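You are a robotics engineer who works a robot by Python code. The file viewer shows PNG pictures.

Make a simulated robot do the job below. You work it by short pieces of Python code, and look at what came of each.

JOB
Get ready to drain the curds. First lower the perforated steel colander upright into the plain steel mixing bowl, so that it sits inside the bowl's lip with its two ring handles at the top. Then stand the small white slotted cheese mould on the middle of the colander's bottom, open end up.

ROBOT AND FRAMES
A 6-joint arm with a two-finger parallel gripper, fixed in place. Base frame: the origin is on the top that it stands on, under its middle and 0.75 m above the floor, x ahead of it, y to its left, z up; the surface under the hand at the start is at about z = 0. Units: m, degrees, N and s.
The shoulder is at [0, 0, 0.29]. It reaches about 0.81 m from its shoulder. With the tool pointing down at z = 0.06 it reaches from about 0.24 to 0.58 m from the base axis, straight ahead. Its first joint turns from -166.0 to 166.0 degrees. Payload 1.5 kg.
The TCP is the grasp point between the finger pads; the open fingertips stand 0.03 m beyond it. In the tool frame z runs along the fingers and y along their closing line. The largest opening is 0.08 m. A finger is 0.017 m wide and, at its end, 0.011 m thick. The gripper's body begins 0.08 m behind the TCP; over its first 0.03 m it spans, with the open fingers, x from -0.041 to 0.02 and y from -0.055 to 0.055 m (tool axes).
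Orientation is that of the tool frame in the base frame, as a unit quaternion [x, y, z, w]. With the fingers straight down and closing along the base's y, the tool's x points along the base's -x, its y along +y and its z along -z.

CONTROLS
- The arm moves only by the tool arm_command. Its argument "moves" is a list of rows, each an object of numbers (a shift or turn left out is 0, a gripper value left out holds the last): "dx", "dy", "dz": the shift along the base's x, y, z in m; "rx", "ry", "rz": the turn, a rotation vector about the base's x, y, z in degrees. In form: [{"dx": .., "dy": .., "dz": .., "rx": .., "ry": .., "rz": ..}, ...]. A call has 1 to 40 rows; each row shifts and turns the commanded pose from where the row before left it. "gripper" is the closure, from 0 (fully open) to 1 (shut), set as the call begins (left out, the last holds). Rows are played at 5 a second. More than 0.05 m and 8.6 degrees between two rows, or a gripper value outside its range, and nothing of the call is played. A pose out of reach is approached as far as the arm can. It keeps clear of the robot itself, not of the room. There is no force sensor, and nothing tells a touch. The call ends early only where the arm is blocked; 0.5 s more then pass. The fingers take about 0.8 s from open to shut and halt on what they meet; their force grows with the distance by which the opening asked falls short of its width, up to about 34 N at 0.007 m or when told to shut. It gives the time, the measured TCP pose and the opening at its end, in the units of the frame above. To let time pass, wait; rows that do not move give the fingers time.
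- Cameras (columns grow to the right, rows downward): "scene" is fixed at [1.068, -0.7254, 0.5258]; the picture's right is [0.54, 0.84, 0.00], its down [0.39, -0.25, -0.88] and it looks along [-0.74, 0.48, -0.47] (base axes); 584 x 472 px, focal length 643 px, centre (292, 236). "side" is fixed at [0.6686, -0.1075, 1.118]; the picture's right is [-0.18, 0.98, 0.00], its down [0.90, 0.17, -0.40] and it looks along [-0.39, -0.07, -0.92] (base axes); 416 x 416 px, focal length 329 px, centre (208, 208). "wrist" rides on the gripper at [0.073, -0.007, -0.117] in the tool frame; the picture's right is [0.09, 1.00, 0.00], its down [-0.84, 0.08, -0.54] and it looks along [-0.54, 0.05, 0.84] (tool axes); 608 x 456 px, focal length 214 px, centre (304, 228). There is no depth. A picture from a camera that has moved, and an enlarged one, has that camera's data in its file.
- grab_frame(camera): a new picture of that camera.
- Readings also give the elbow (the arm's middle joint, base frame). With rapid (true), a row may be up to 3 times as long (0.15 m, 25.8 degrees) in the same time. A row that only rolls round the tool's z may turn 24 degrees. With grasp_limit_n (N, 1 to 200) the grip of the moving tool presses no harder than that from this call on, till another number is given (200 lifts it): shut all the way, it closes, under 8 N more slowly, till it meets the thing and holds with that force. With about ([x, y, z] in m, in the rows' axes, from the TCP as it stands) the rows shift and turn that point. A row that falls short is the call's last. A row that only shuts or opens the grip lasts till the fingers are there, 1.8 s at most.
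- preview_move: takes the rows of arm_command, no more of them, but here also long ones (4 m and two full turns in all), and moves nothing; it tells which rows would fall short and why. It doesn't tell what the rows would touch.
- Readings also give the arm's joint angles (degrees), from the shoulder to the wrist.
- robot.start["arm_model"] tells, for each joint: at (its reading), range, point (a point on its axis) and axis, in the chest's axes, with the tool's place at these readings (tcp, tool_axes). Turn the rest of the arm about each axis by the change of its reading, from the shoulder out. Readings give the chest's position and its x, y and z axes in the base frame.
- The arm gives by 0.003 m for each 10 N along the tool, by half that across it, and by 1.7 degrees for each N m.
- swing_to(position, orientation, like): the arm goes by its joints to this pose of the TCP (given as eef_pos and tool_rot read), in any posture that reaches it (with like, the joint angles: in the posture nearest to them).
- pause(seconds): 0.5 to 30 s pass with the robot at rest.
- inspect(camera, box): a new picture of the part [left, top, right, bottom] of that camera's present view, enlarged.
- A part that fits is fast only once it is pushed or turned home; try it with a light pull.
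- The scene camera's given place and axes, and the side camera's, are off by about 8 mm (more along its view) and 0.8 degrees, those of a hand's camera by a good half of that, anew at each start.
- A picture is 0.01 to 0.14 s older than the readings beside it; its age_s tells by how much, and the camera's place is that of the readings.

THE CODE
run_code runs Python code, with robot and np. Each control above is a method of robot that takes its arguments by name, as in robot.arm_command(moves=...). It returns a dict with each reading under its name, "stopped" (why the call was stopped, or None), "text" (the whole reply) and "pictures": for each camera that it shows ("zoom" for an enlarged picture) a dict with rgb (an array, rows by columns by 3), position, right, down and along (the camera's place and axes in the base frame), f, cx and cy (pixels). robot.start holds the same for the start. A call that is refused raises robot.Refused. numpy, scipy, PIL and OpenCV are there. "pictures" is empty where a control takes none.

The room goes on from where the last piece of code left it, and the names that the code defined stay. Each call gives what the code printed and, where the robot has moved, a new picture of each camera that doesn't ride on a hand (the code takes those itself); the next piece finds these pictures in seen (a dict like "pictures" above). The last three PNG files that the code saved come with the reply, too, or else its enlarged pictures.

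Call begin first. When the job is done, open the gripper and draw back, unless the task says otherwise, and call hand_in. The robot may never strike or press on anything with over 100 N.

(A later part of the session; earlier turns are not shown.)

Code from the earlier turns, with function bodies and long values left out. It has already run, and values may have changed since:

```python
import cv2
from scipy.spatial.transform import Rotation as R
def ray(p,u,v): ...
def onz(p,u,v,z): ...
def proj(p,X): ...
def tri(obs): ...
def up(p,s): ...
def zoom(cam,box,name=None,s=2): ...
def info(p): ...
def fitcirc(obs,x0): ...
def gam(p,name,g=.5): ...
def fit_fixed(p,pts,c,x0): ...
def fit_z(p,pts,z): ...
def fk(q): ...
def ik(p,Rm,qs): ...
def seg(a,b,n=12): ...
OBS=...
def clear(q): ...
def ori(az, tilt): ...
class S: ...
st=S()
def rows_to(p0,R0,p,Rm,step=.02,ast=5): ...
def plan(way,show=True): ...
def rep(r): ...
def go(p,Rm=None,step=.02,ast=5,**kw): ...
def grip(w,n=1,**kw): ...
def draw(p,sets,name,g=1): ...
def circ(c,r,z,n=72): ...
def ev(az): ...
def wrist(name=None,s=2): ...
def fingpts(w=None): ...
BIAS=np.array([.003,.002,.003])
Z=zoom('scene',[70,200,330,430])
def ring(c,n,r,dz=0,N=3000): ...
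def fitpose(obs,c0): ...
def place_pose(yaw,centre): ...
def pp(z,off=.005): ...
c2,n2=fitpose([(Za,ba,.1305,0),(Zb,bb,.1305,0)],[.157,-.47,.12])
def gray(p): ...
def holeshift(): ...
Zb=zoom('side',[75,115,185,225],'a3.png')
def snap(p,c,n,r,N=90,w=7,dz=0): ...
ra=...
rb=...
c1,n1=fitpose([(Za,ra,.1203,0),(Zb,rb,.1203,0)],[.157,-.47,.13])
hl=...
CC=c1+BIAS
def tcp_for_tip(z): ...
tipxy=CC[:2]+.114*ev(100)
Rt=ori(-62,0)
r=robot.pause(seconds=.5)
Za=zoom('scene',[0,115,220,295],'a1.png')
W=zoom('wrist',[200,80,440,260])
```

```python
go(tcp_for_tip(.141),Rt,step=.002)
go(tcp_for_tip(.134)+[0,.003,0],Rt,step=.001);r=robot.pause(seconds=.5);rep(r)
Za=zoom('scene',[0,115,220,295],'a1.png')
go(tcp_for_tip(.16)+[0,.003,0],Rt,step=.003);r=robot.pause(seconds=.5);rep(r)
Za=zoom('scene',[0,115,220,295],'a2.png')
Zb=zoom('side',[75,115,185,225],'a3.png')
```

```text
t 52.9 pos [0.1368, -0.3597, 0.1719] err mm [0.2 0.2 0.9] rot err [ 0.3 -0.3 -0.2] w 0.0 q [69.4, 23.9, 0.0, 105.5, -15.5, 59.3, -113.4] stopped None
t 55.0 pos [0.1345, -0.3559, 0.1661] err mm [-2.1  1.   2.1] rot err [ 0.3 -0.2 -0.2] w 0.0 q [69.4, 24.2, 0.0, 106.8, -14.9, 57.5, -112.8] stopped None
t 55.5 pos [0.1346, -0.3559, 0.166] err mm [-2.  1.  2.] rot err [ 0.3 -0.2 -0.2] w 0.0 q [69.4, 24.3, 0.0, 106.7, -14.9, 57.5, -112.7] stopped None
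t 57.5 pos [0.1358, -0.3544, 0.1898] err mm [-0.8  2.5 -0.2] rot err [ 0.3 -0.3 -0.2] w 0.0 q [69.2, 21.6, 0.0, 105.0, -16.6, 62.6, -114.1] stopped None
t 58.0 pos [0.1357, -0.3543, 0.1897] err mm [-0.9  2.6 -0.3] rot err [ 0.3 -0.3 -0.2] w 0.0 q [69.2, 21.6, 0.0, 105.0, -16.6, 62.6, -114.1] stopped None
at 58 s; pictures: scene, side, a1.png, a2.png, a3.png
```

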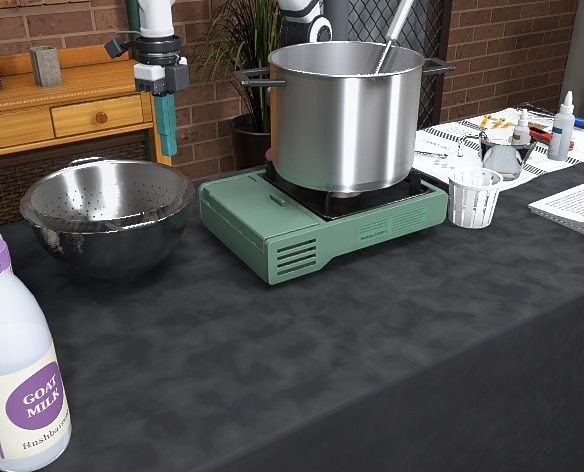

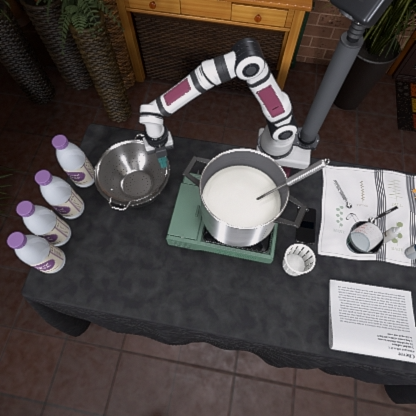

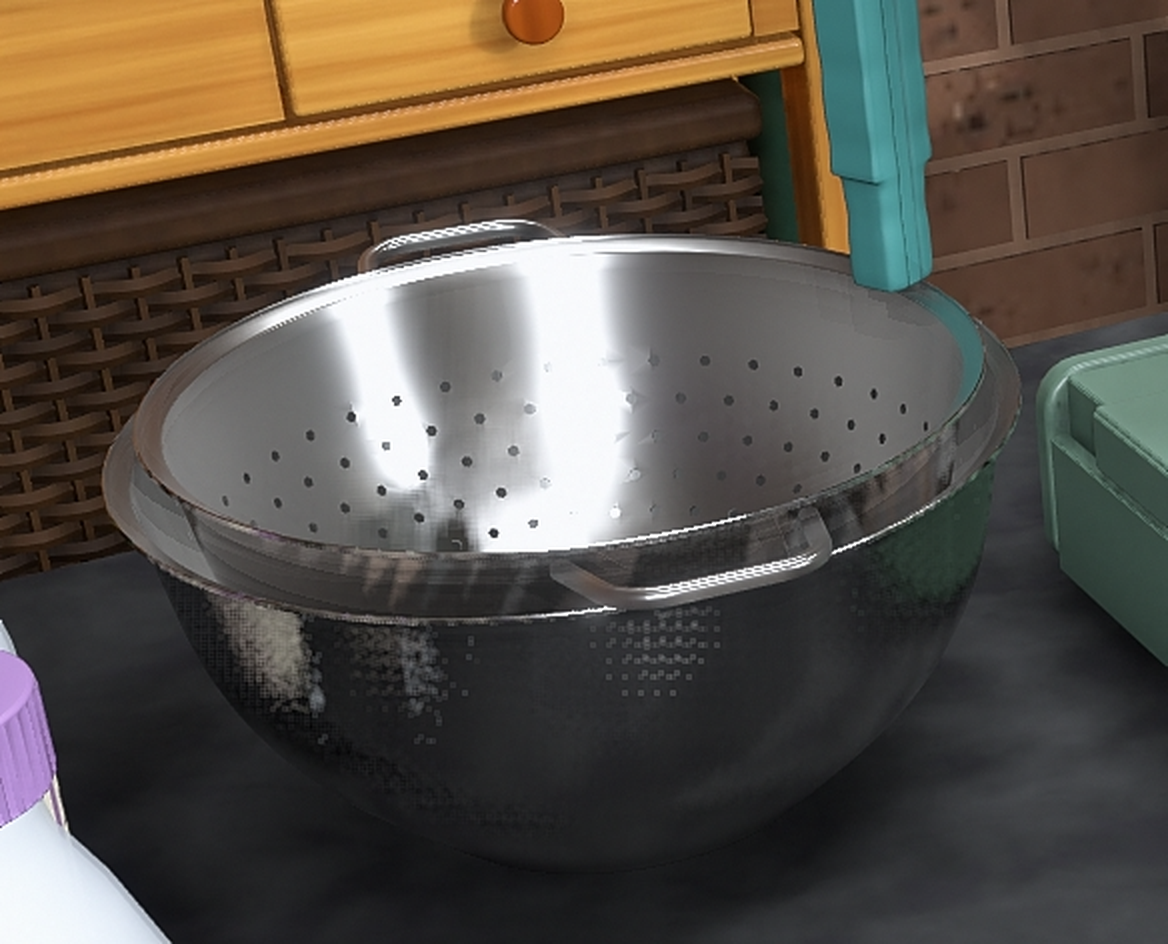

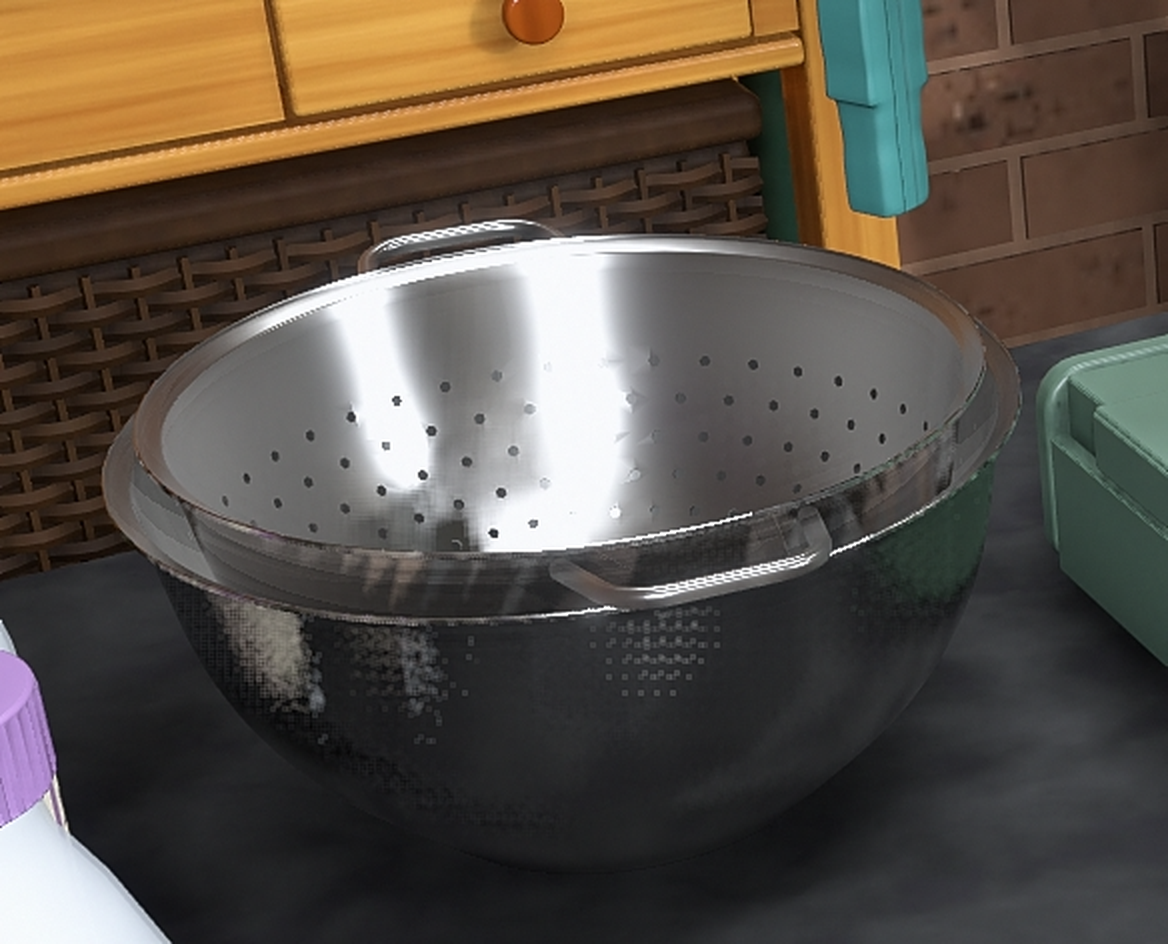

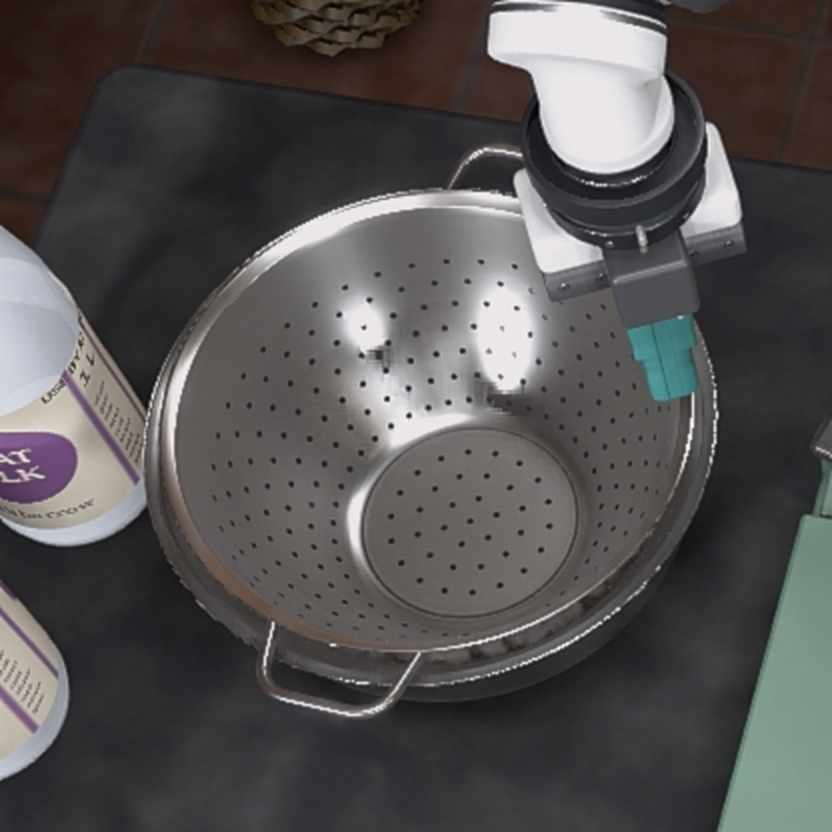

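```python
ra=[(660,235),(500,243),(330,282),(200,343),(145,395),(132,437),(160,487),(250,528),(400,551),(600,543),(800,502),(930,439),(986,355),(950,300),(850,254)]
rb=[(450,189),(330,213),(240,272),(185,345),(163,450),(183,530),(235,597),(320,641),(400,651),(480,639),(580,591),(660,505),(694,420)]
c1,n1=fitpose([(Za,ra,.1203,0),(Zb,rb,.1203,0)],[.157,-.47,.13])
print('bottom centre',onz(Zb,470,521,.028))
MO=np.array([.3455,.1355])+BIAS[:2]
def pol(r_,a,z): return np.r_[r_*ev(a),z]
maz=232;RM=ori(maz,7);GM=np.r_[MO-.046*ev(maz),.080]
way=[(np.array([.135,-.385,.25]),Rt),(pol(.45,-62,.34),ori(-65,0)),(pol(.45,-40,.36),ori(-80,0)),(pol(.45,-18,.36),ori(-95,0)),(pol(.45,4,.36),ori(-110,0)),(pol(.445,24,.33),RM),(GM-.15*RM[:,2],RM),(GM-.08*RM[:,2],RM),(GM,RM)]
plan(way)
J=zoom('side',[300,160,416,290],'a1.png')
print(onz(J,430,490,.1))
```

```text
c [ 0.153  -0.4697  0.1324] lean deg x,y [-0.6  0.6] res [ 0.8  0.   0.6  1.7  2.4  2.3  1.   0.9  0.4  0.1 -1.4 -2.  -2.1  0.1
  0.  -1.9 -2.  -1.1 -0.7  0.2 -0.3 -1.4 -1.1  0.1  1.5  2.9  3.  -0.1]
bottom centre [ 0.15431675 -0.47176527  0.028     ]
[ 0.135 -0.385  0.25 ] [  71.   22.    0.   91.  -23.   79. -121.] 0.0 [(0.048, 'body', 'hL'), (0.063, 'upper', 'pot')]
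[ 0.211 -0.397  0.34 ] [  62.   29.    0.   62.  -35.  109. -122.] 0.0 [(0.056, 'upper', 'pot'), (0.091, 'fing', 'hL')]
[ 0.345 -0.289  0.36 ] [ 40.  29.   0.  57. -38. 115. -88.] 0.0 [(0.047, 'upper', 'pot'), (0.061, 'fing', 'pot')]
[ 0.428 -0.139  0.36 ] [ 18.  29.   0.  57. -38. 115. -51.] 0.0 [(0.044, 'upper', 'pot'), (0.067, 'fing', 'pot')]
[0.449 0.031 0.36 ] [ -4.  29.   0.  57. -38. 115. -14.] 0.0 [(0.046, 'upper', 'pot'), (0.071, 'fing', 'pot')]
[0.407 0.181 0.33 ] [-26.  33.   0.  57. -43. 119.  23.] 0.0 [(0.05, 'upper', 'pot'), (0.08, 'fing', 'pot')]
[0.388 0.188 0.229] [-27.  32.   0.  79. -29.  89.  40.] 0.0 [(0.053, 'upper', 'spoon'), (0.056, 'upper', 'pot')]
[0.383 0.181 0.159] [-27.  36.   0.  88. -24.  73.  46.] 0.0 [(0.04, 'upper', 'spoon'), (0.052, 'upper', 'pot')]
[0.377 0.174 0.08 ] [-26.  43.   0.  94. -19.  58.  52.] 0.0 [(0.015, 'upper', 'spoon'), (0.045, 'upper', 'pot')]
[0.24739718 0.29527253 0.1       ]
at 58 s; pictures: a1.png
```

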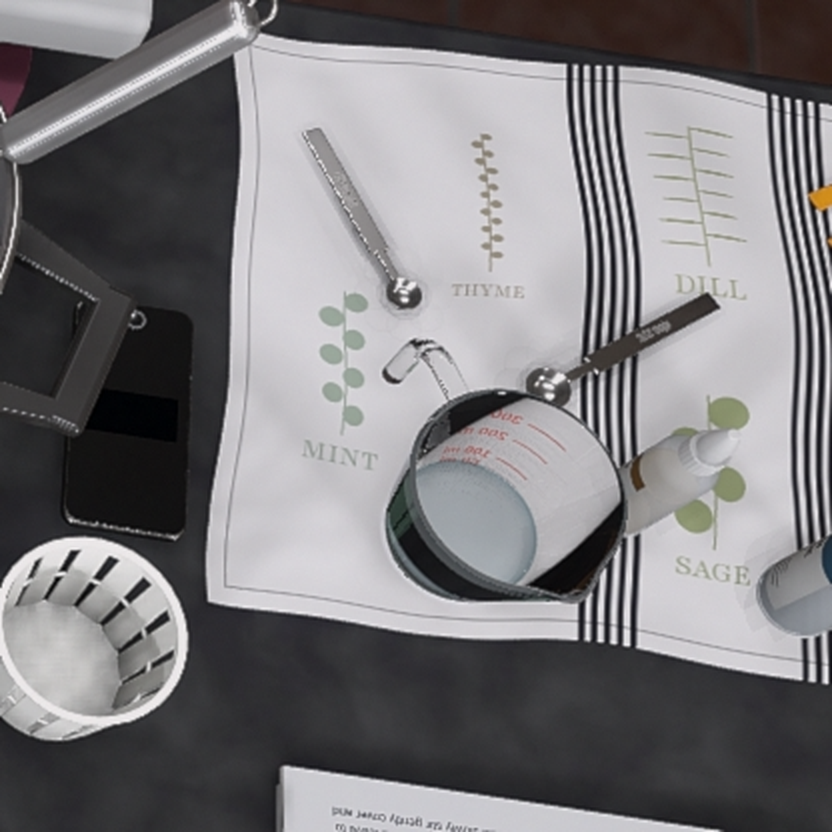

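```python
OBS['spoon']=np.array(seg([.211,.036,.312],[.174,.119,.40]))
OBS['hR']=np.array(seg([.323,.079,.282],[.262,.103,.282])+seg([.323,.079,.282],[.32,.01,.282])+seg([.262,.103,.282],[.235,.045,.282]))
OBS['jug']=np.r_[circ([.252,.345],.058,.1,24),circ([.252,.345],.05,.05,24)]
for maz in(232,255,270,285,300,315):
    RM=ori(maz,7);GM=np.r_[MO-.046*ev(maz),.083]
    q,e=ik(GM,RM,[-26,43,0,94,-19,58,40]);p_,Rm_,pts=fk(q)
    print(maz,np.round(q),clear(q),'elbow-spoon',np.round(np.min(np.linalg.norm(OBS['spoon']-pts[3],axis=1)),3),'wrist-hR',np.round(np.min(np.linalg.norm(OBS['hR']-pts[5],axis=1)),3))
```

```text
232 [-26.  43.   0.  94. -20.  58.  52.] [(0.014, 'upper', 'spoon'), (0.041, 'fore', 'spoon')] elbow-spoon 0.095 wrist-hR 0.138
255 [-30.  40.   0.  99. -21.  54.  35.] [(0.019, 'upper', 'spoon'), (0.04, 'fore', 'spoon')] elbow-spoon 0.1 wrist-hR 0.139
270 [-31.  38.   0. 103. -22.  50.  25.] [(0.026, 'upper', 'spoon'), (0.039, 'fore', 'spoon')] elbow-spoon 0.107 wrist-hR 0.134
285 [-32.  36.   0. 108. -22.  45.  14.] [(0.034, 'upper', 'spoon'), (0.038, 'fore', 'spoon')] elbow-spoon 0.115 wrist-hR 0.125
300 [-33.  33.   0. 113. -23.  40.   3.] [(0.032, 'fore', 'spoon'), (0.043, 'upper', 'spoon')] elbow-spoon 0.124 wrist-hR 0.112
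315 [-33.  31.   0. 118. -23.  35. -10.] [(0.022, 'fore', 'spoon'), (0.042, 'wrist', 'hR')] elbow-spoon 0.133 wrist-hR 0.096
at 58 s; pictures: none, as the robot has not moved
```

```python
maz=280;RM=ori(maz,7);GM=np.r_[MO-.046*ev(maz),.083]
way=[(np.array([.135,-.39,.25]),Rt),(pol(.46,-62,.34),ori(-65,0)),(pol(.46,-40,.36),ori(-70,0)),(pol(.46,-18,.36),ori(-75,0)),(pol(.46,4,.36),ori(-80,0)),(pol(.44,26,.33),RM),(GM-.15*RM[:,2],RM),(GM-.08*RM[:,2],RM),(GM,RM)]
plan(way)
rows=[];p0,R0=st.p,st.R
for p,Rm in way:
    rows+=rows_to(p0,R0,p,Rm,1,360);p0,R0=p,Rm
print(robot.preview_move(moves=rows)['text'])
```

```text
[ 0.135 -0.39   0.25 ] [  71.   23.    0.   90.  -23.   80. -122.] 0.0 [(0.049, 'body', 'hL'), (0.063, 'upper', 'pot')]
[ 0.216 -0.406  0.34 ] [  62.   31.    0.   58.  -36.  111. -123.] 0.0 [(0.054, 'upper', 'pot'), (0.098, 'fing', 'hL')]
[ 0.352 -0.296  0.36 ] [  40.   32.    0.   52.  -40.  118. -100.] 0.0 [(0.043, 'upper', 'pot'), (0.067, 'fing', 'pot')]
[ 0.437 -0.142  0.36 ] [ 18.  32.   0.  52. -40. 118. -73.] 0.0 [(0.04, 'upper', 'pot'), (0.062, 'fing', 'pot')]
[0.459 0.032 0.36 ] [ -4.  32.   0.  52. -40. 118. -46.] 0.0 [(0.042, 'upper', 'pot'), (0.067, 'fing', 'pot')]
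[0.395 0.193 0.33 ] [-29.  28.   0.  65. -41. 108. -15.] 0.0 [(0.049, 'upper', 'pot'), (0.079, 'upper', 'spoon')]
[0.337 0.201 0.232] [-34.  22.   0.  95. -29.  78.   5.] 0.0 [(0.061, 'upper', 'pot'), (0.072, 'upper', 'spoon')]
[0.339 0.192 0.162] [-33.  27.   0. 102. -25.  63.  11.] 0.0 [(0.055, 'cam', 'hR'), (0.059, 'fore', 'spoon')]
[0.341 0.183 0.083] [-32.  37.   0. 106. -22.  47.  18.] 0.0 [(0.031, 'upper', 'spoon'), (0.038, 'fore', 'spoon')]
every row is in reach
at 58 s; pictures: scene, side
```

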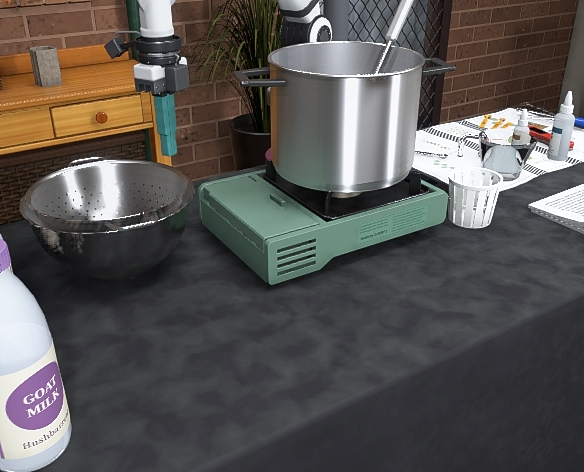

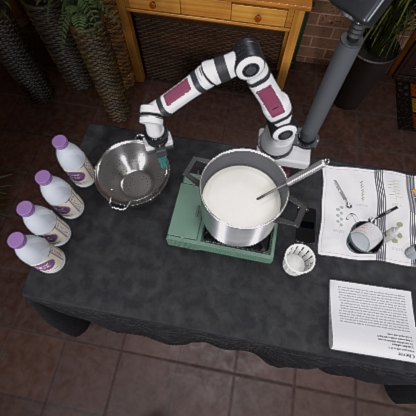

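```python
for p,Rm in way[:7]:
    go(p,Rm,step=.02,ast=4)
grip(.035)
go(*way[7],step=.012)
r=robot.pause(seconds=.5);rep(r)
W=zoom('wrist',[180,110,440,305]);draw(W,[(fingpts(),(255,0,0)),(circ(MO,.0484,.082,36),(255,0,0))],'a1.png')
Za=zoom('scene',[400,90,560,240]);draw(Za,[(fingpts()-BIAS,(255,0,0)),(circ(MO-BIAS[:2],.0484,.079,36),(255,0,0))],'a2.png')
Zb=zoom('side',[190,70,400,280],'a3.png')
```

```text
t 59.3 pos [0.1346, -0.3903, 0.2512] err mm [-0.4 -0.3  1.2] rot err [ 0.3 -0.2 -0.2] w 0.0 q [71.1, 22.7, 0.0, 89.9, -22.4, 80.0, -121.8] stopped None
t 61.1 pos [0.2168, -0.4047, 0.3402] err mm [0.8 1.5 0.2] rot err [ 0.2 -0.3 -0.2] w 0.0 q [61.9, 30.8, 0.0, 58.5, -35.5, 110.5, -122.6] stopped None
t 63.5 pos [0.3521, -0.2944, 0.3599] err mm [-0.3  1.3 -0.1] rot err [ 0.  -0.2 -0.2] w 0.0 q [40.0, 31.4, 0.0, 53.4, -39.0, 116.8, -99.0] stopped None
t 65.6 pos [0.4379, -0.1393, 0.3621] err mm [0.4 2.8 2.1] rot err [ 0.   0.  -0.2] w 0.0 q [17.7, 31.7, 0.0, 52.7, -39.6, 117.6, -72.0] stopped None
t 68.1 pos [0.4597, 0.0331, 0.3617] err mm [0.8 1.  1.7] rot err [ 0.2  0.1 -0.2] w 0.0 q [-4.0, 32.2, 0.0, 52.1, -39.5, 117.9, -45.5] stopped None
t 70.5 pos [0.3957, 0.1951, 0.3306] err mm [0.2 2.2 0.6] rot err [ 0.1 -0.1 -0.3] w 0.0 q [-29.6, 28.3, 0.0, 65.0, -41.1, 107.9, -14.3] stopped None
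t 72.2 pos [0.3396, 0.2032, 0.2325] err mm [2.3 2.4 0.6] rot err [ 0.  -0.2 -0.3] w 0.0 q [-34.6, 22.4, 0.0, 94.5, -29.1, 77.8, 6.0] stopped None
t 72.9 pos [0.3397, 0.2033, 0.2325] err mm [2.4 2.5 0.6] rot err [ 0.  -0.2 -0.3] w 0.035 q [-34.6, 22.5, 0.0, 94.5, -29.1, 77.9, 6.0] stopped None
t 74.6 pos [0.3404, 0.1955, 0.1639] err mm [1.6 3.1 1.5] rot err [ 0.  -0.2 -0.3] w 0.035 q [-33.6, 27.6, 0.0, 101.9, -25.0, 62.5, 12.0] stopped None
t 75.1 pos [0.3403, 0.1954, 0.1637] err mm [1.5 3.  1.3] rot err [ 0.  -0.2 -0.3] w 0.035 q [-33.6, 27.6, 0.0, 102.0, -25.0, 62.4, 12.1] stopped None
at 75 s; pictures: scene, side, a1.png, a2.png, a3.png
```

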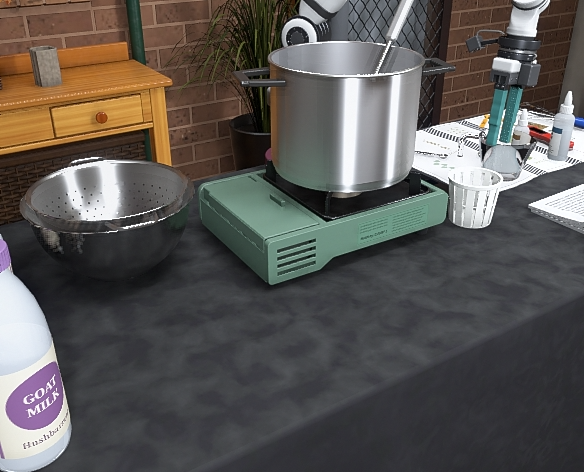

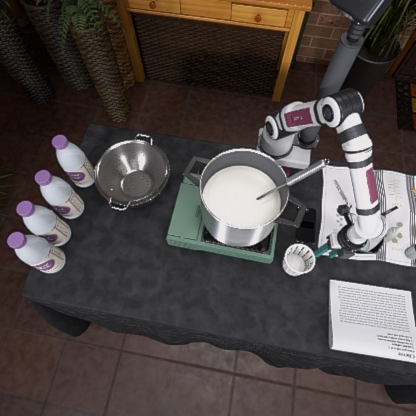

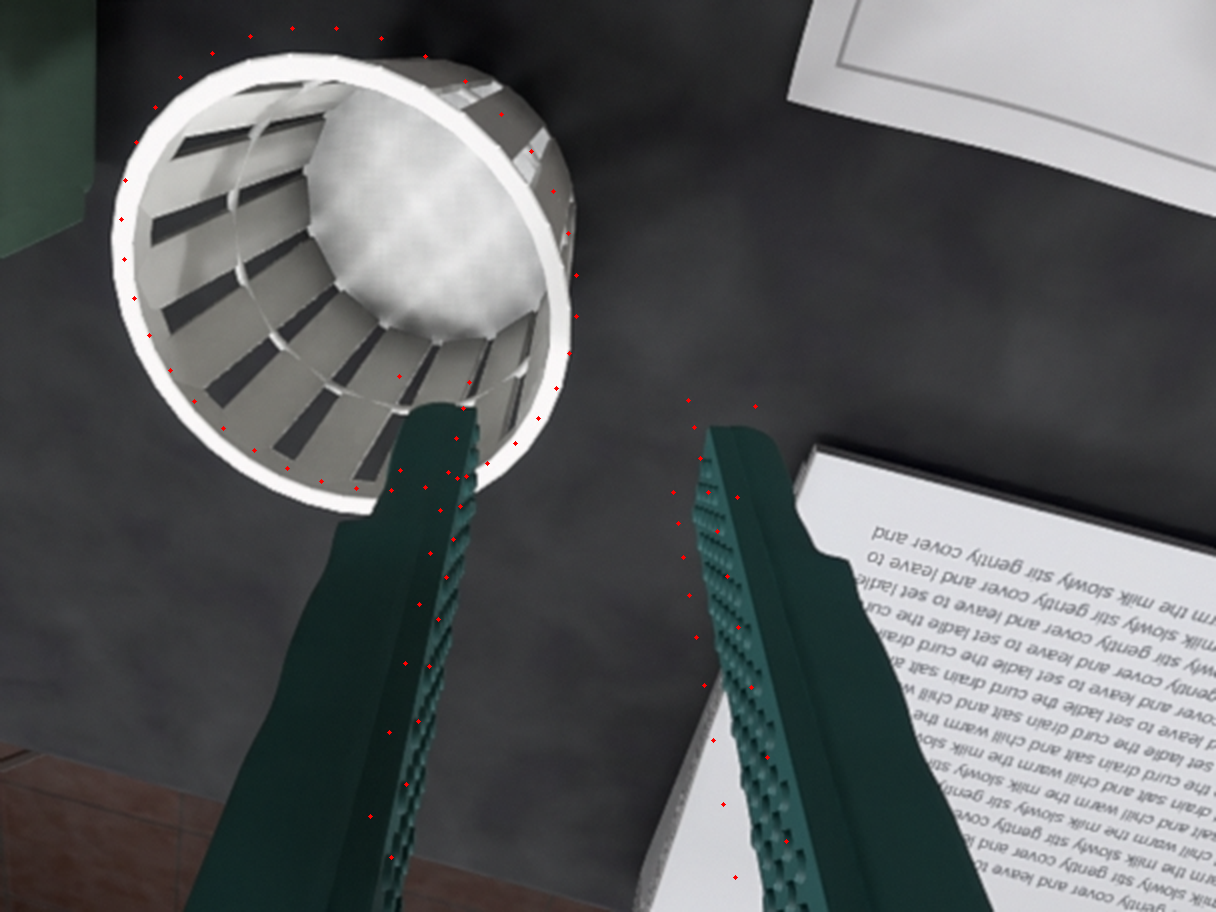

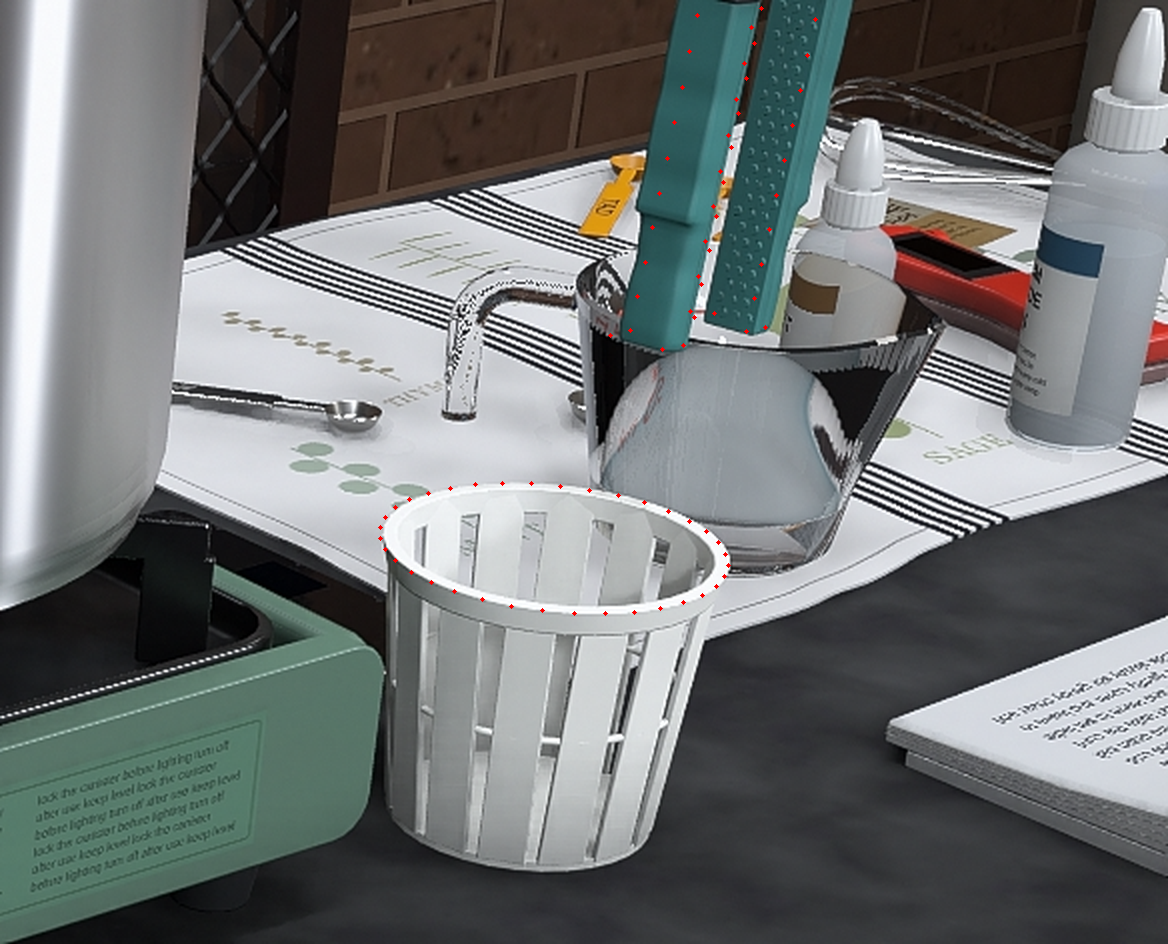

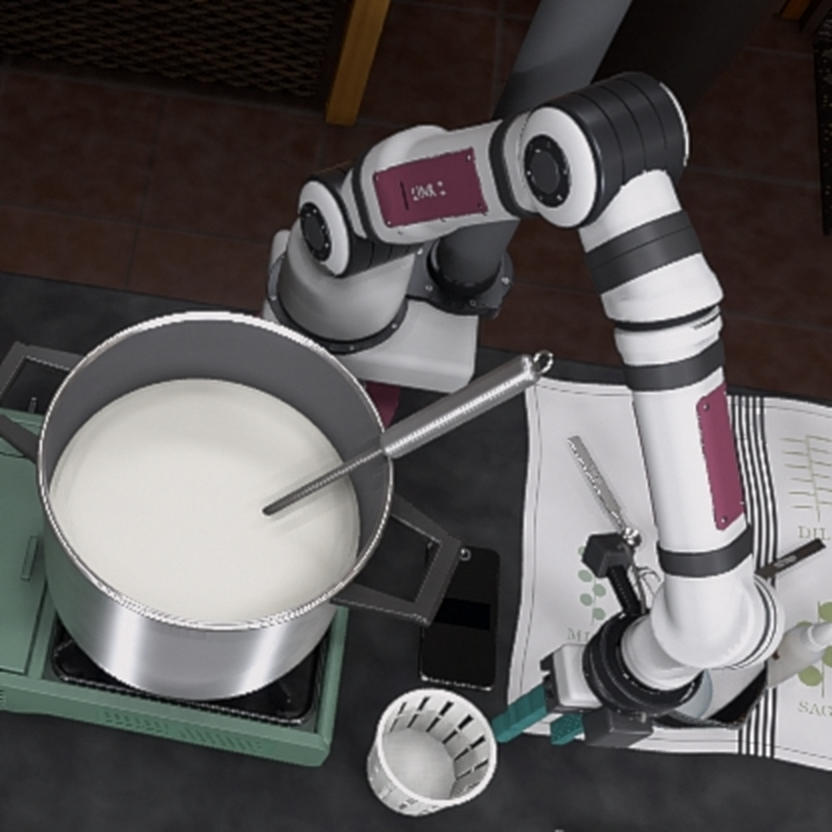

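```python
MO=np.array([.350,.134]);GM=np.r_[MO-.046*ev(maz),.083]
cm=np.array([-.001,-.002,-.001])
go(GM-.04*RM[:,2]+cm,RM,step=.01)
go(GM+cm,RM,step=.006)
r=robot.pause(seconds=.5);rep(r)
W=zoom('wrist',[180,110,440,305],'a1.png')
Za=zoom('scene',[420,120,550,240],'a2.png')
Zb=zoom('side',[230,90,400,280],'a3.png')
```

```text
t 76.4 pos [0.3429, 0.1852, 0.122] err mm [2.7 3.1 0.3] rot err [ 0.  -0.2 -0.3] w 0.035 q [-32.2, 31.8, 0.0, 105.0, -23.3, 53.6, 14.9] stopped None
t 78.3 pos [0.3426, 0.1795, 0.0836] err mm [1.6 2.2 1.6] rot err [ 0.  -0.2 -0.3] w 0.035 q [-31.6, 36.6, 0.0, 106.7, -22.4, 46.0, 18.2] stopped None
t 78.8 pos [0.3425, 0.1795, 0.0834] err mm [1.5 2.2 1.4] rot err [ 0.  -0.2 -0.3] w 0.035 q [-31.6, 36.6, 0.0, 106.8, -22.4, 45.9, 18.2] stopped None
at 79 s; pictures: scene, side, a1.png, a2.png, a3.png
```

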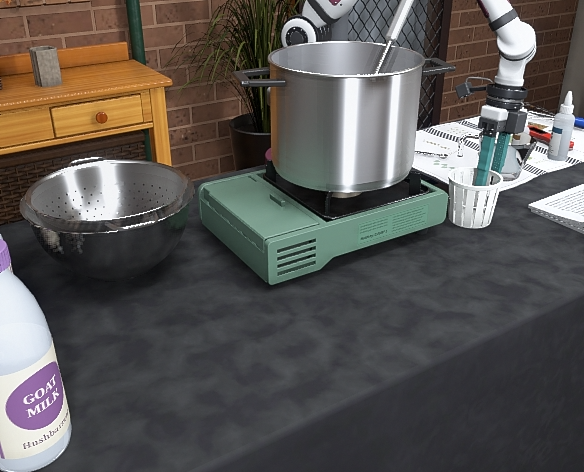

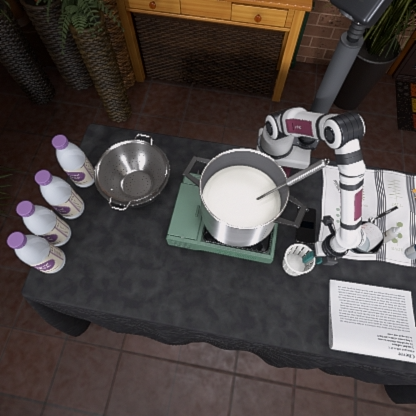

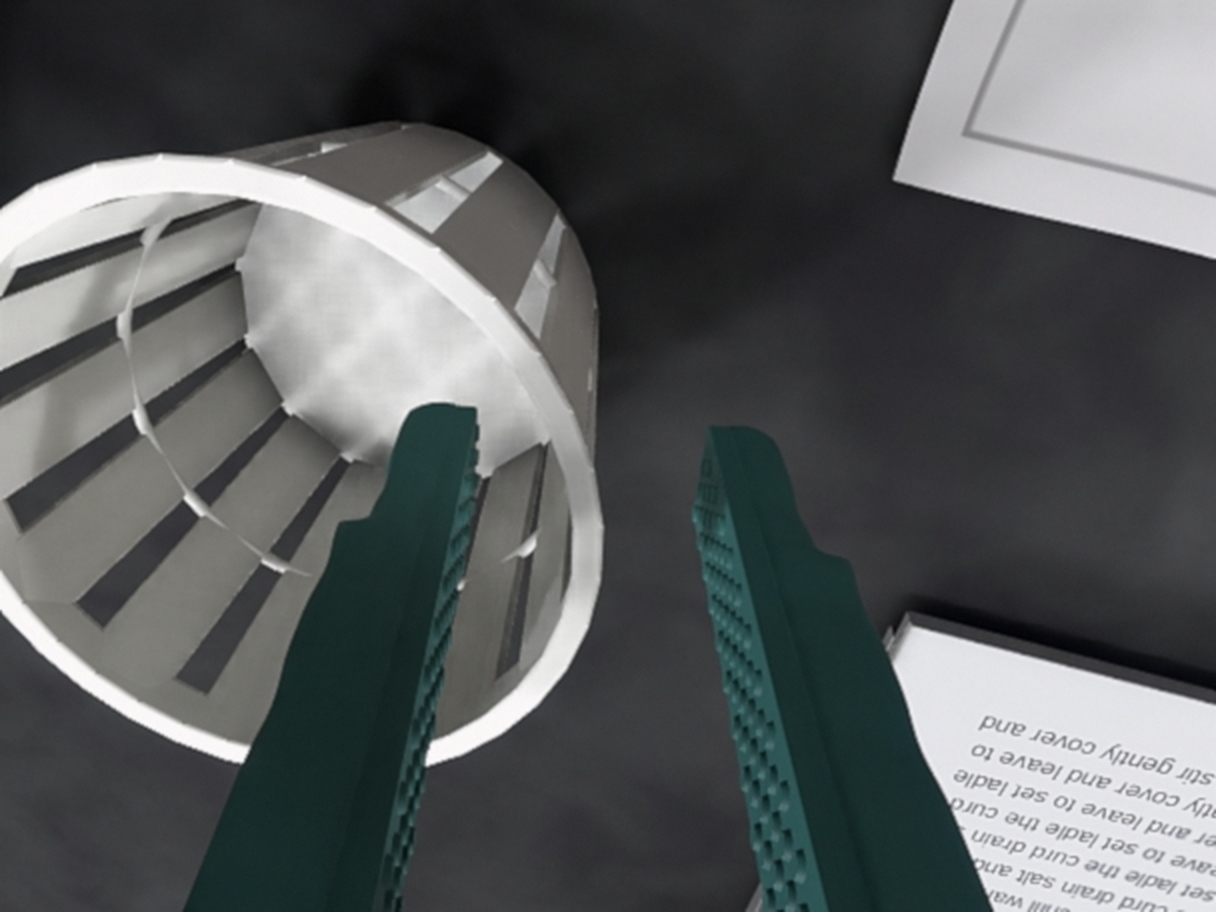

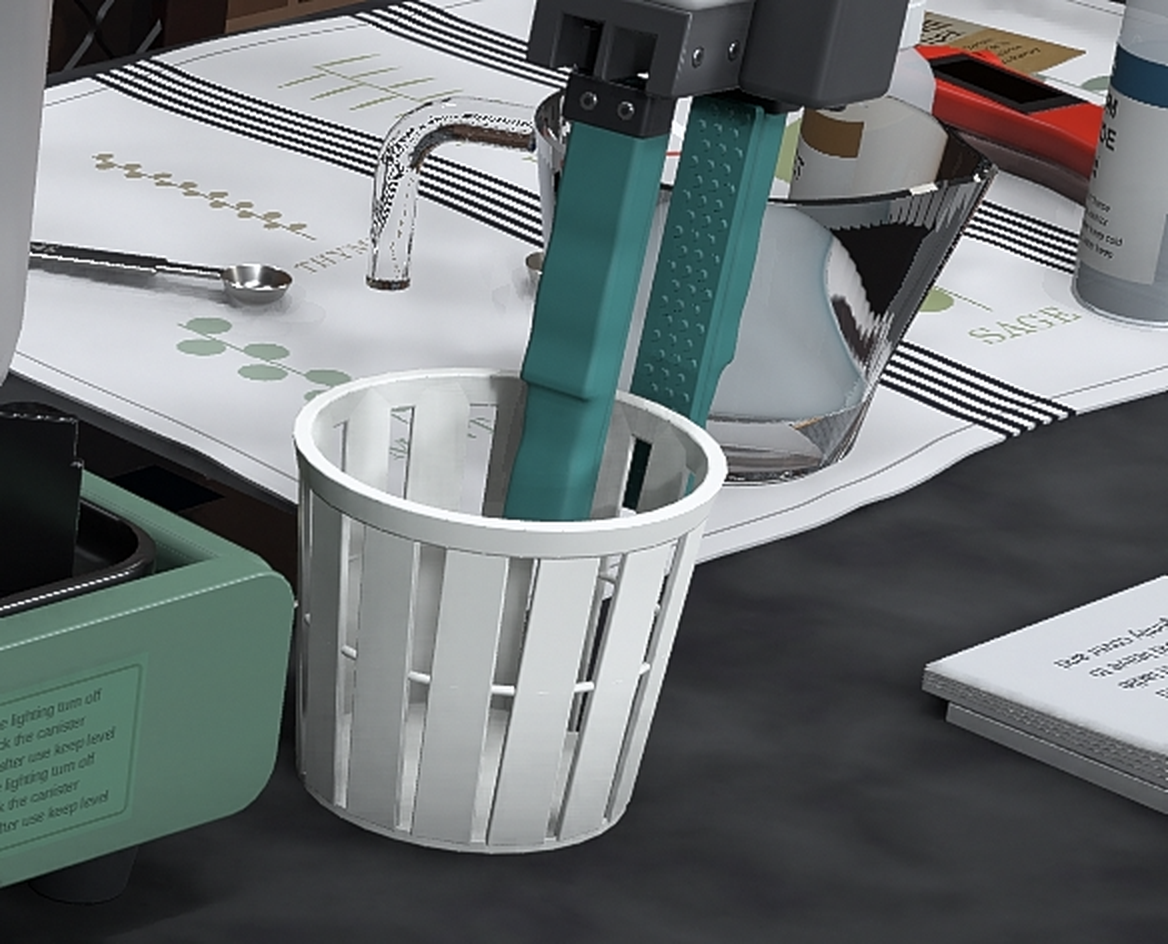

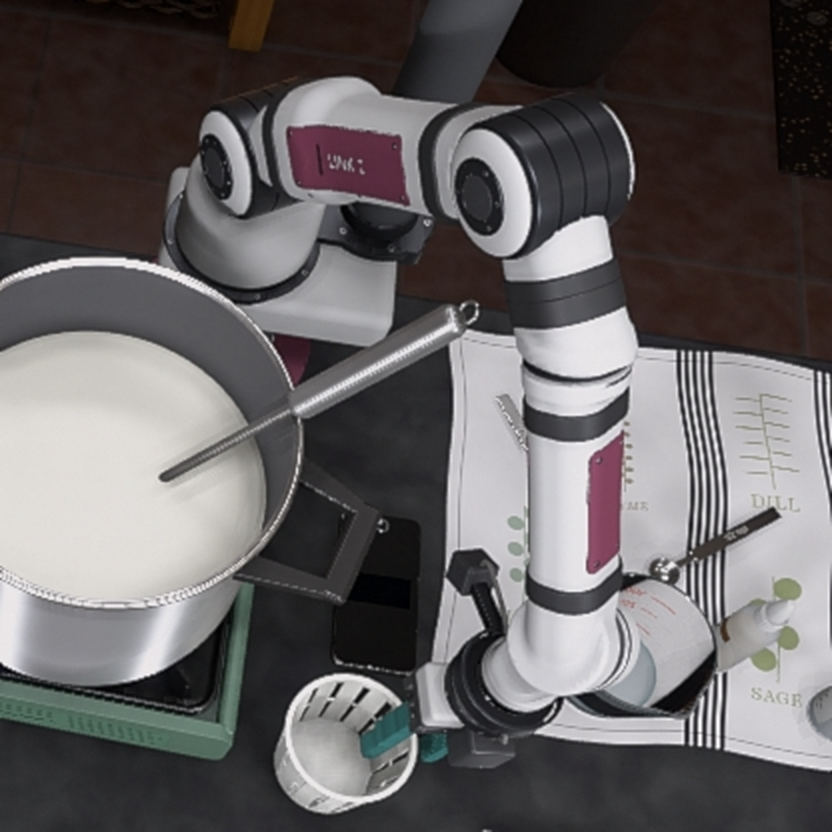

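```python
grip(.014)
grip(0,grasp_limit_n=18)
r=robot.pause(seconds=.5);rep(r)
go(st.p+[0,.003,.045],step=.006)
r=robot.pause(seconds=.5);rep(r)
W=zoom('wrist',[150,110,410,305],'a1.png')
Za=zoom('scene',[425,120,545,220],'a2.png')
Zb=zoom('side',[270,225,340,295],'a3.png')
```

```text
t 79.5 pos [0.3425, 0.1795, 0.0834] err mm [1.5 2.2 1.4] rot err [ 0.  -0.2 -0.3] w 0.0139 q [-31.6, 36.6, 0.0, 106.8, -22.4, 45.9, 18.2] stopped None
t 80.3 pos [0.3425, 0.1795, 0.0833] err mm [1.5 2.2 1.3] rot err [ 0.  -0.2 -0.3] w 0.0012 q [-31.6, 36.6, 0.0, 106.8, -22.4, 45.9, 18.2] stopped None
t 80.8 pos [0.3425, 0.1795, 0.0833] err mm [1.5 2.2 1.3] rot err [ 0.  -0.2 -0.3] w 0.0012 q [-31.6, 36.6, 0.0, 106.8, -22.3, 45.9, 18.2] stopped None
t 83.0 pos [0.3399, 0.1837, 0.1283] err mm [-1.1  3.4  1.3] rot err [ 0.  -0.2 -0.3] w 0.0012 q [-32.1, 31.0, 0.0, 105.0, -23.5, 54.5, 14.3] stopped None
t 83.5 pos [0.34, 0.1839, 0.128] err mm [-1.   3.6  1. ] rot err [ 0.  -0.2 -0.3] w 0.0012 q [-32.1, 31.1, 0.0, 105.0, -23.5, 54.5, 14.3] stopped None
at 84 s; pictures: scene, side, a1.png, a2.png, a3.png
```

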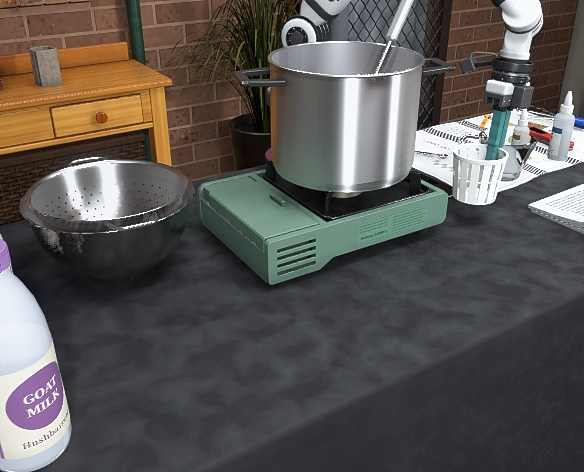

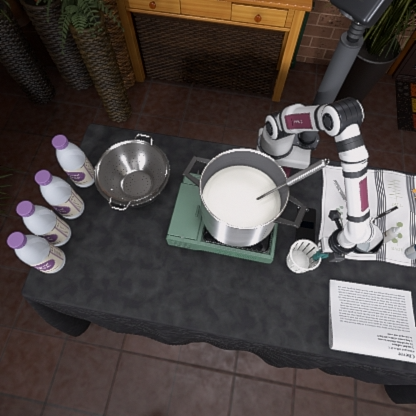

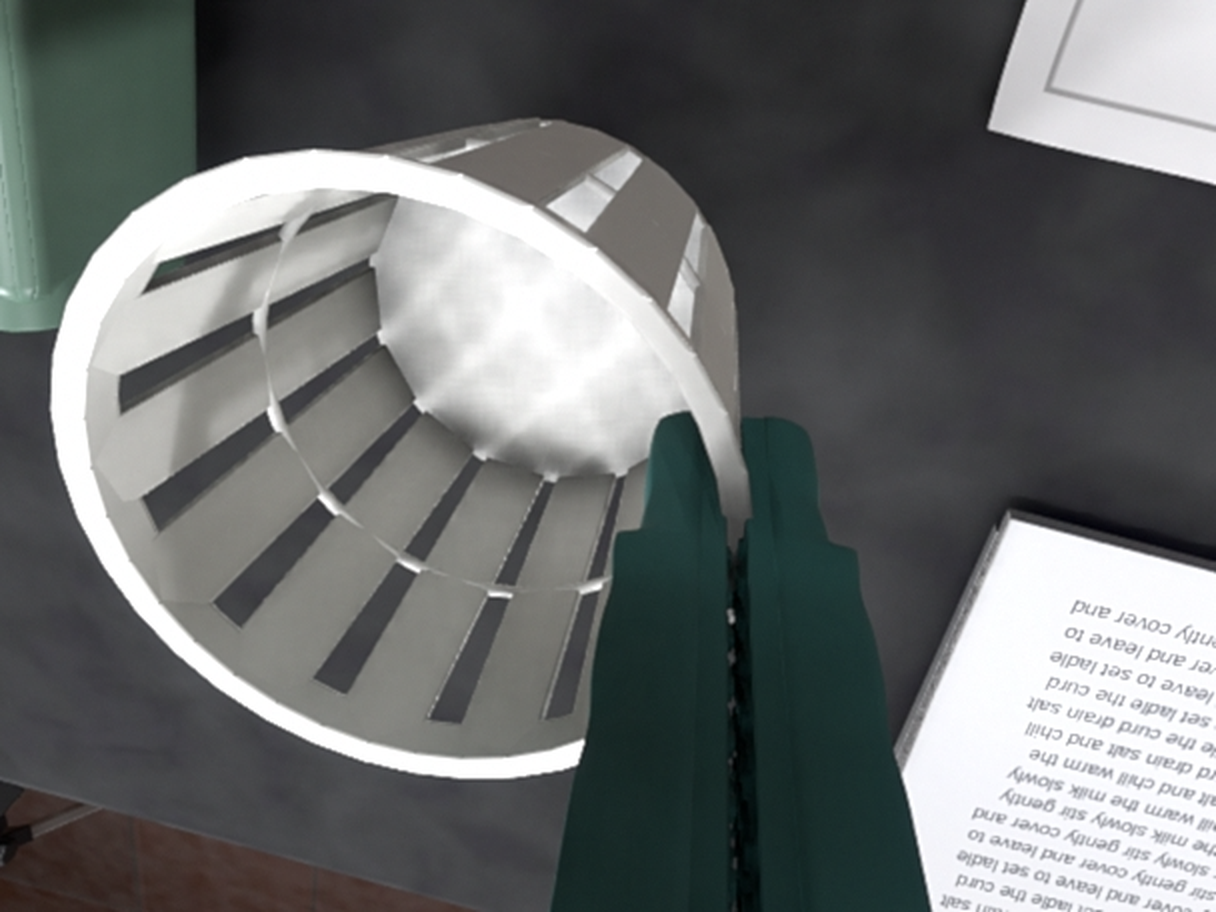

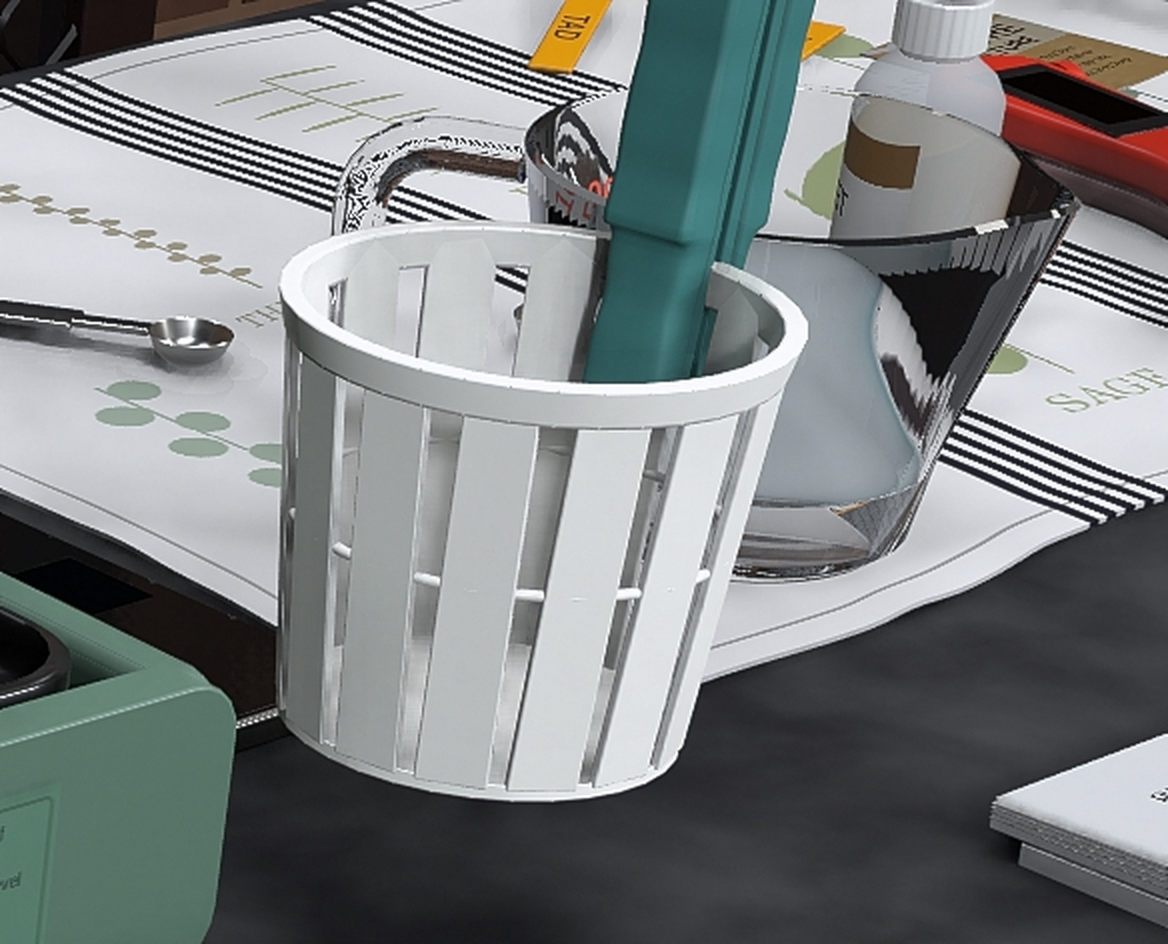

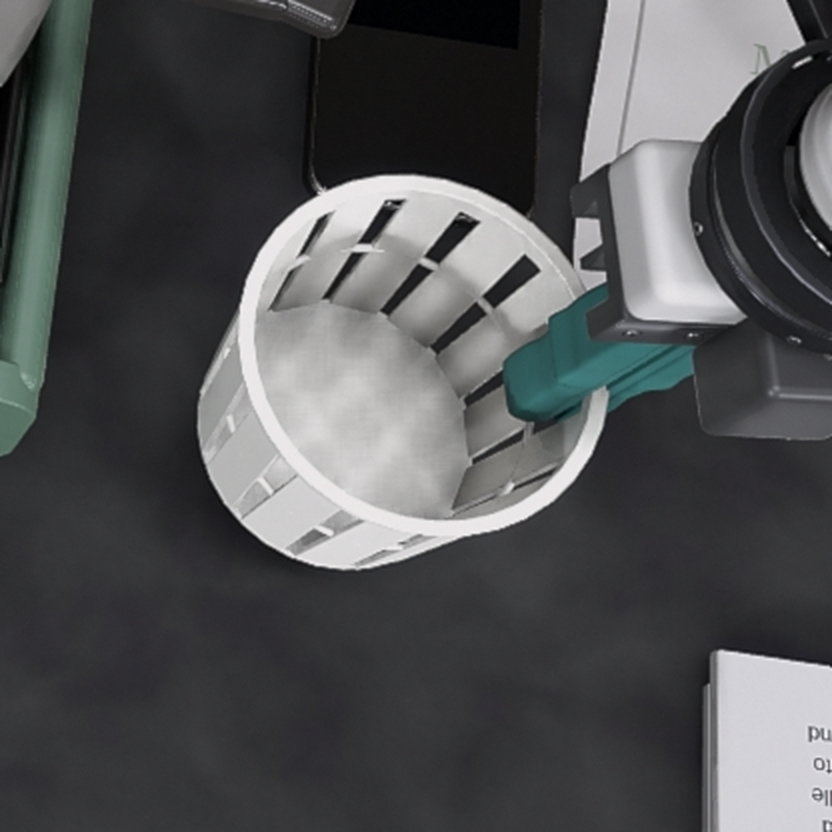

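```python
ma=[(480,222),(350,235),(295,256),(280,285),(310,326),(400,367),(550,393),(700,391),(780,365),(807,325),(770,280)]
mba=[(285,722),(340,763),(440,792),(540,801),(640,784)]
mb=[(405,175),(320,195),(262,250),(239,320),(255,405),(310,478),(380,521),(450,534),(535,512),(590,455),(608,400),(560,250),(500,202)]
mbb=[(197,420),(225,502),(280,553),(345,570)]
cM,nM=fitpose([(Za,ma,.0484,0),(Za,mba,.0373,-.0848),(Zb,mb,.0484,0),(Zb,mbb,.0373,-.0848)],[.345,.14,.124])
# bottom centre in the tool frame, from the pick pose plus the small tilt
Pp=np.array([.3425,.1795,.0833]);b_t=st.mR.T@(np.r_[MO,0.]-Pp+np.r_[-.06*nM[:2],0]);nm_t=st.mR.T@nM
print(b_t,nm_t)
clear0=clear
def clear(q):
    p,Rm,_=fk(q);out=clear0(q)
    P=np.array([p+Rm@(b_t+h*nm_t) for h in(.0,.04,.08)])
    for o,Q in OBS.items(): out.append((round(float(np.min(np.linalg.norm(P[:,None]-Q[None],axis=2))-.05),3),'mould',o))
    return sorted(out)[:2]
Rl=R.from_rotvec(np.cross(nM,[0,0,1.])).as_matrix()@st.mR
def RZ(a): return R.from_euler('z',a-280,degrees=True).as_matrix()@Rl
BC=np.array([.1543,-.4715])+BIAS[:2]
Rf=RZ(290)
def mp_(z): return np.r_[BC,z]-Rf@b_t
way=[(np.array([.37,.205,.17]),RM),(np.array([.405,.21,.25]),RZ(300)),(pol(.46,22,.34),RZ(320)),(pol(.465,4,.35),RZ(325)),(pol(.465,-18,.35),RZ(320)),(pol(.465,-40,.35),RZ(305)),(pol(.46,-60,.33),RZ(295)),(mp_(.19),Rf),(mp_(.08),Rf),(mp_(.03),Rf)]
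plan(way)
rows=[];p0,R0=st.p,st.R
for p,Rm in way:
    rows+=rows_to(p0,R0,p,Rm,1,360);p0,R0=p,Rm
print(robot.preview_move(moves=rows)['text'])
```

```text
c [0.3442 0.1413 0.1239] lean deg x,y [-1.1  1.4] res [-0.6 -0.1  0.2  1.4  0.5 -0.5 -0.7 -0.8 -0.2 -0.6 -1.6  0.  -0.2 -0.2
 -0.5 -0.5 -0.5 -0.3 -0.1 -0.3  0.1  0.8  0.7  0.6  0.3  0.3  0.1 -0.4
 -0.3 -1.3 -0.3 -0.5 -0.1]
[-0.00032032 -0.03723534  0.08852802] [ 0.01084609 -0.09456651 -0.99545946]
[0.37  0.205 0.17 ] [-32.  32.   0.  92. -26.  69.   8.] 0.0 [(0.048, 'upper', 'spoon'), (0.058, 'upper', 'pot')]
[0.405 0.21  0.25 ] [-30.  31.   0.  76. -31.  87. -24.] 0.0 [(0.051, 'upper', 'spoon'), (0.058, 'upper', 'pot')]
[0.427 0.172 0.34 ] [-25.  29.   0.  61. -39. 107. -59.] 0.0 [(0.055, 'upper', 'spoon'), (0.057, 'upper', 'pot')]
[0.464 0.032 0.35 ] [ -6.  29.   0.  60. -38. 106. -83.] 0.0 [(0.049, 'upper', 'pot'), (0.083, 'upper', 'spoon')]
[ 0.442 -0.144  0.35 ] [ 17.  28.   0.  61. -35. 104. -99.] 0.0 [(0.043, 'fing', 'pot'), (0.046, 'upper', 'pot')]
[ 0.356 -0.299  0.35 ] [  39.   28.    0.   62.  -35.  104. -106.] 0.0 [(0.036, 'fing', 'pot'), (0.049, 'upper', 'pot')]
[ 0.23  -0.398  0.33 ] [  59.   26.    0.   69.  -30.   96. -113.] 0.0 [(0.052, 'upper', 'pot'), (0.075, 'fing', 'pot')]
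[ 0.143 -0.427  0.275] [  71.   24.    0.   82.  -24.   81. -114.] 0.0 [(0.058, 'upper', 'pot'), (0.094, 'fing', 'hL')]
[ 0.143 -0.427  0.165] [  71.   32.    0.   94.  -16.   57. -106.] 0.0 [(0.058, 'upper', 'pot'), (0.1, 'body', 'hL')]
[ 0.143 -0.427  0.115] [  71.   37.    0.   96.  -13.   48. -103.] 0.0 [(0.054, 'upper', 'pot'), (0.11, 'fore', 'hL')]
every row is in reach
at 84 s; pictures: scene, side
```

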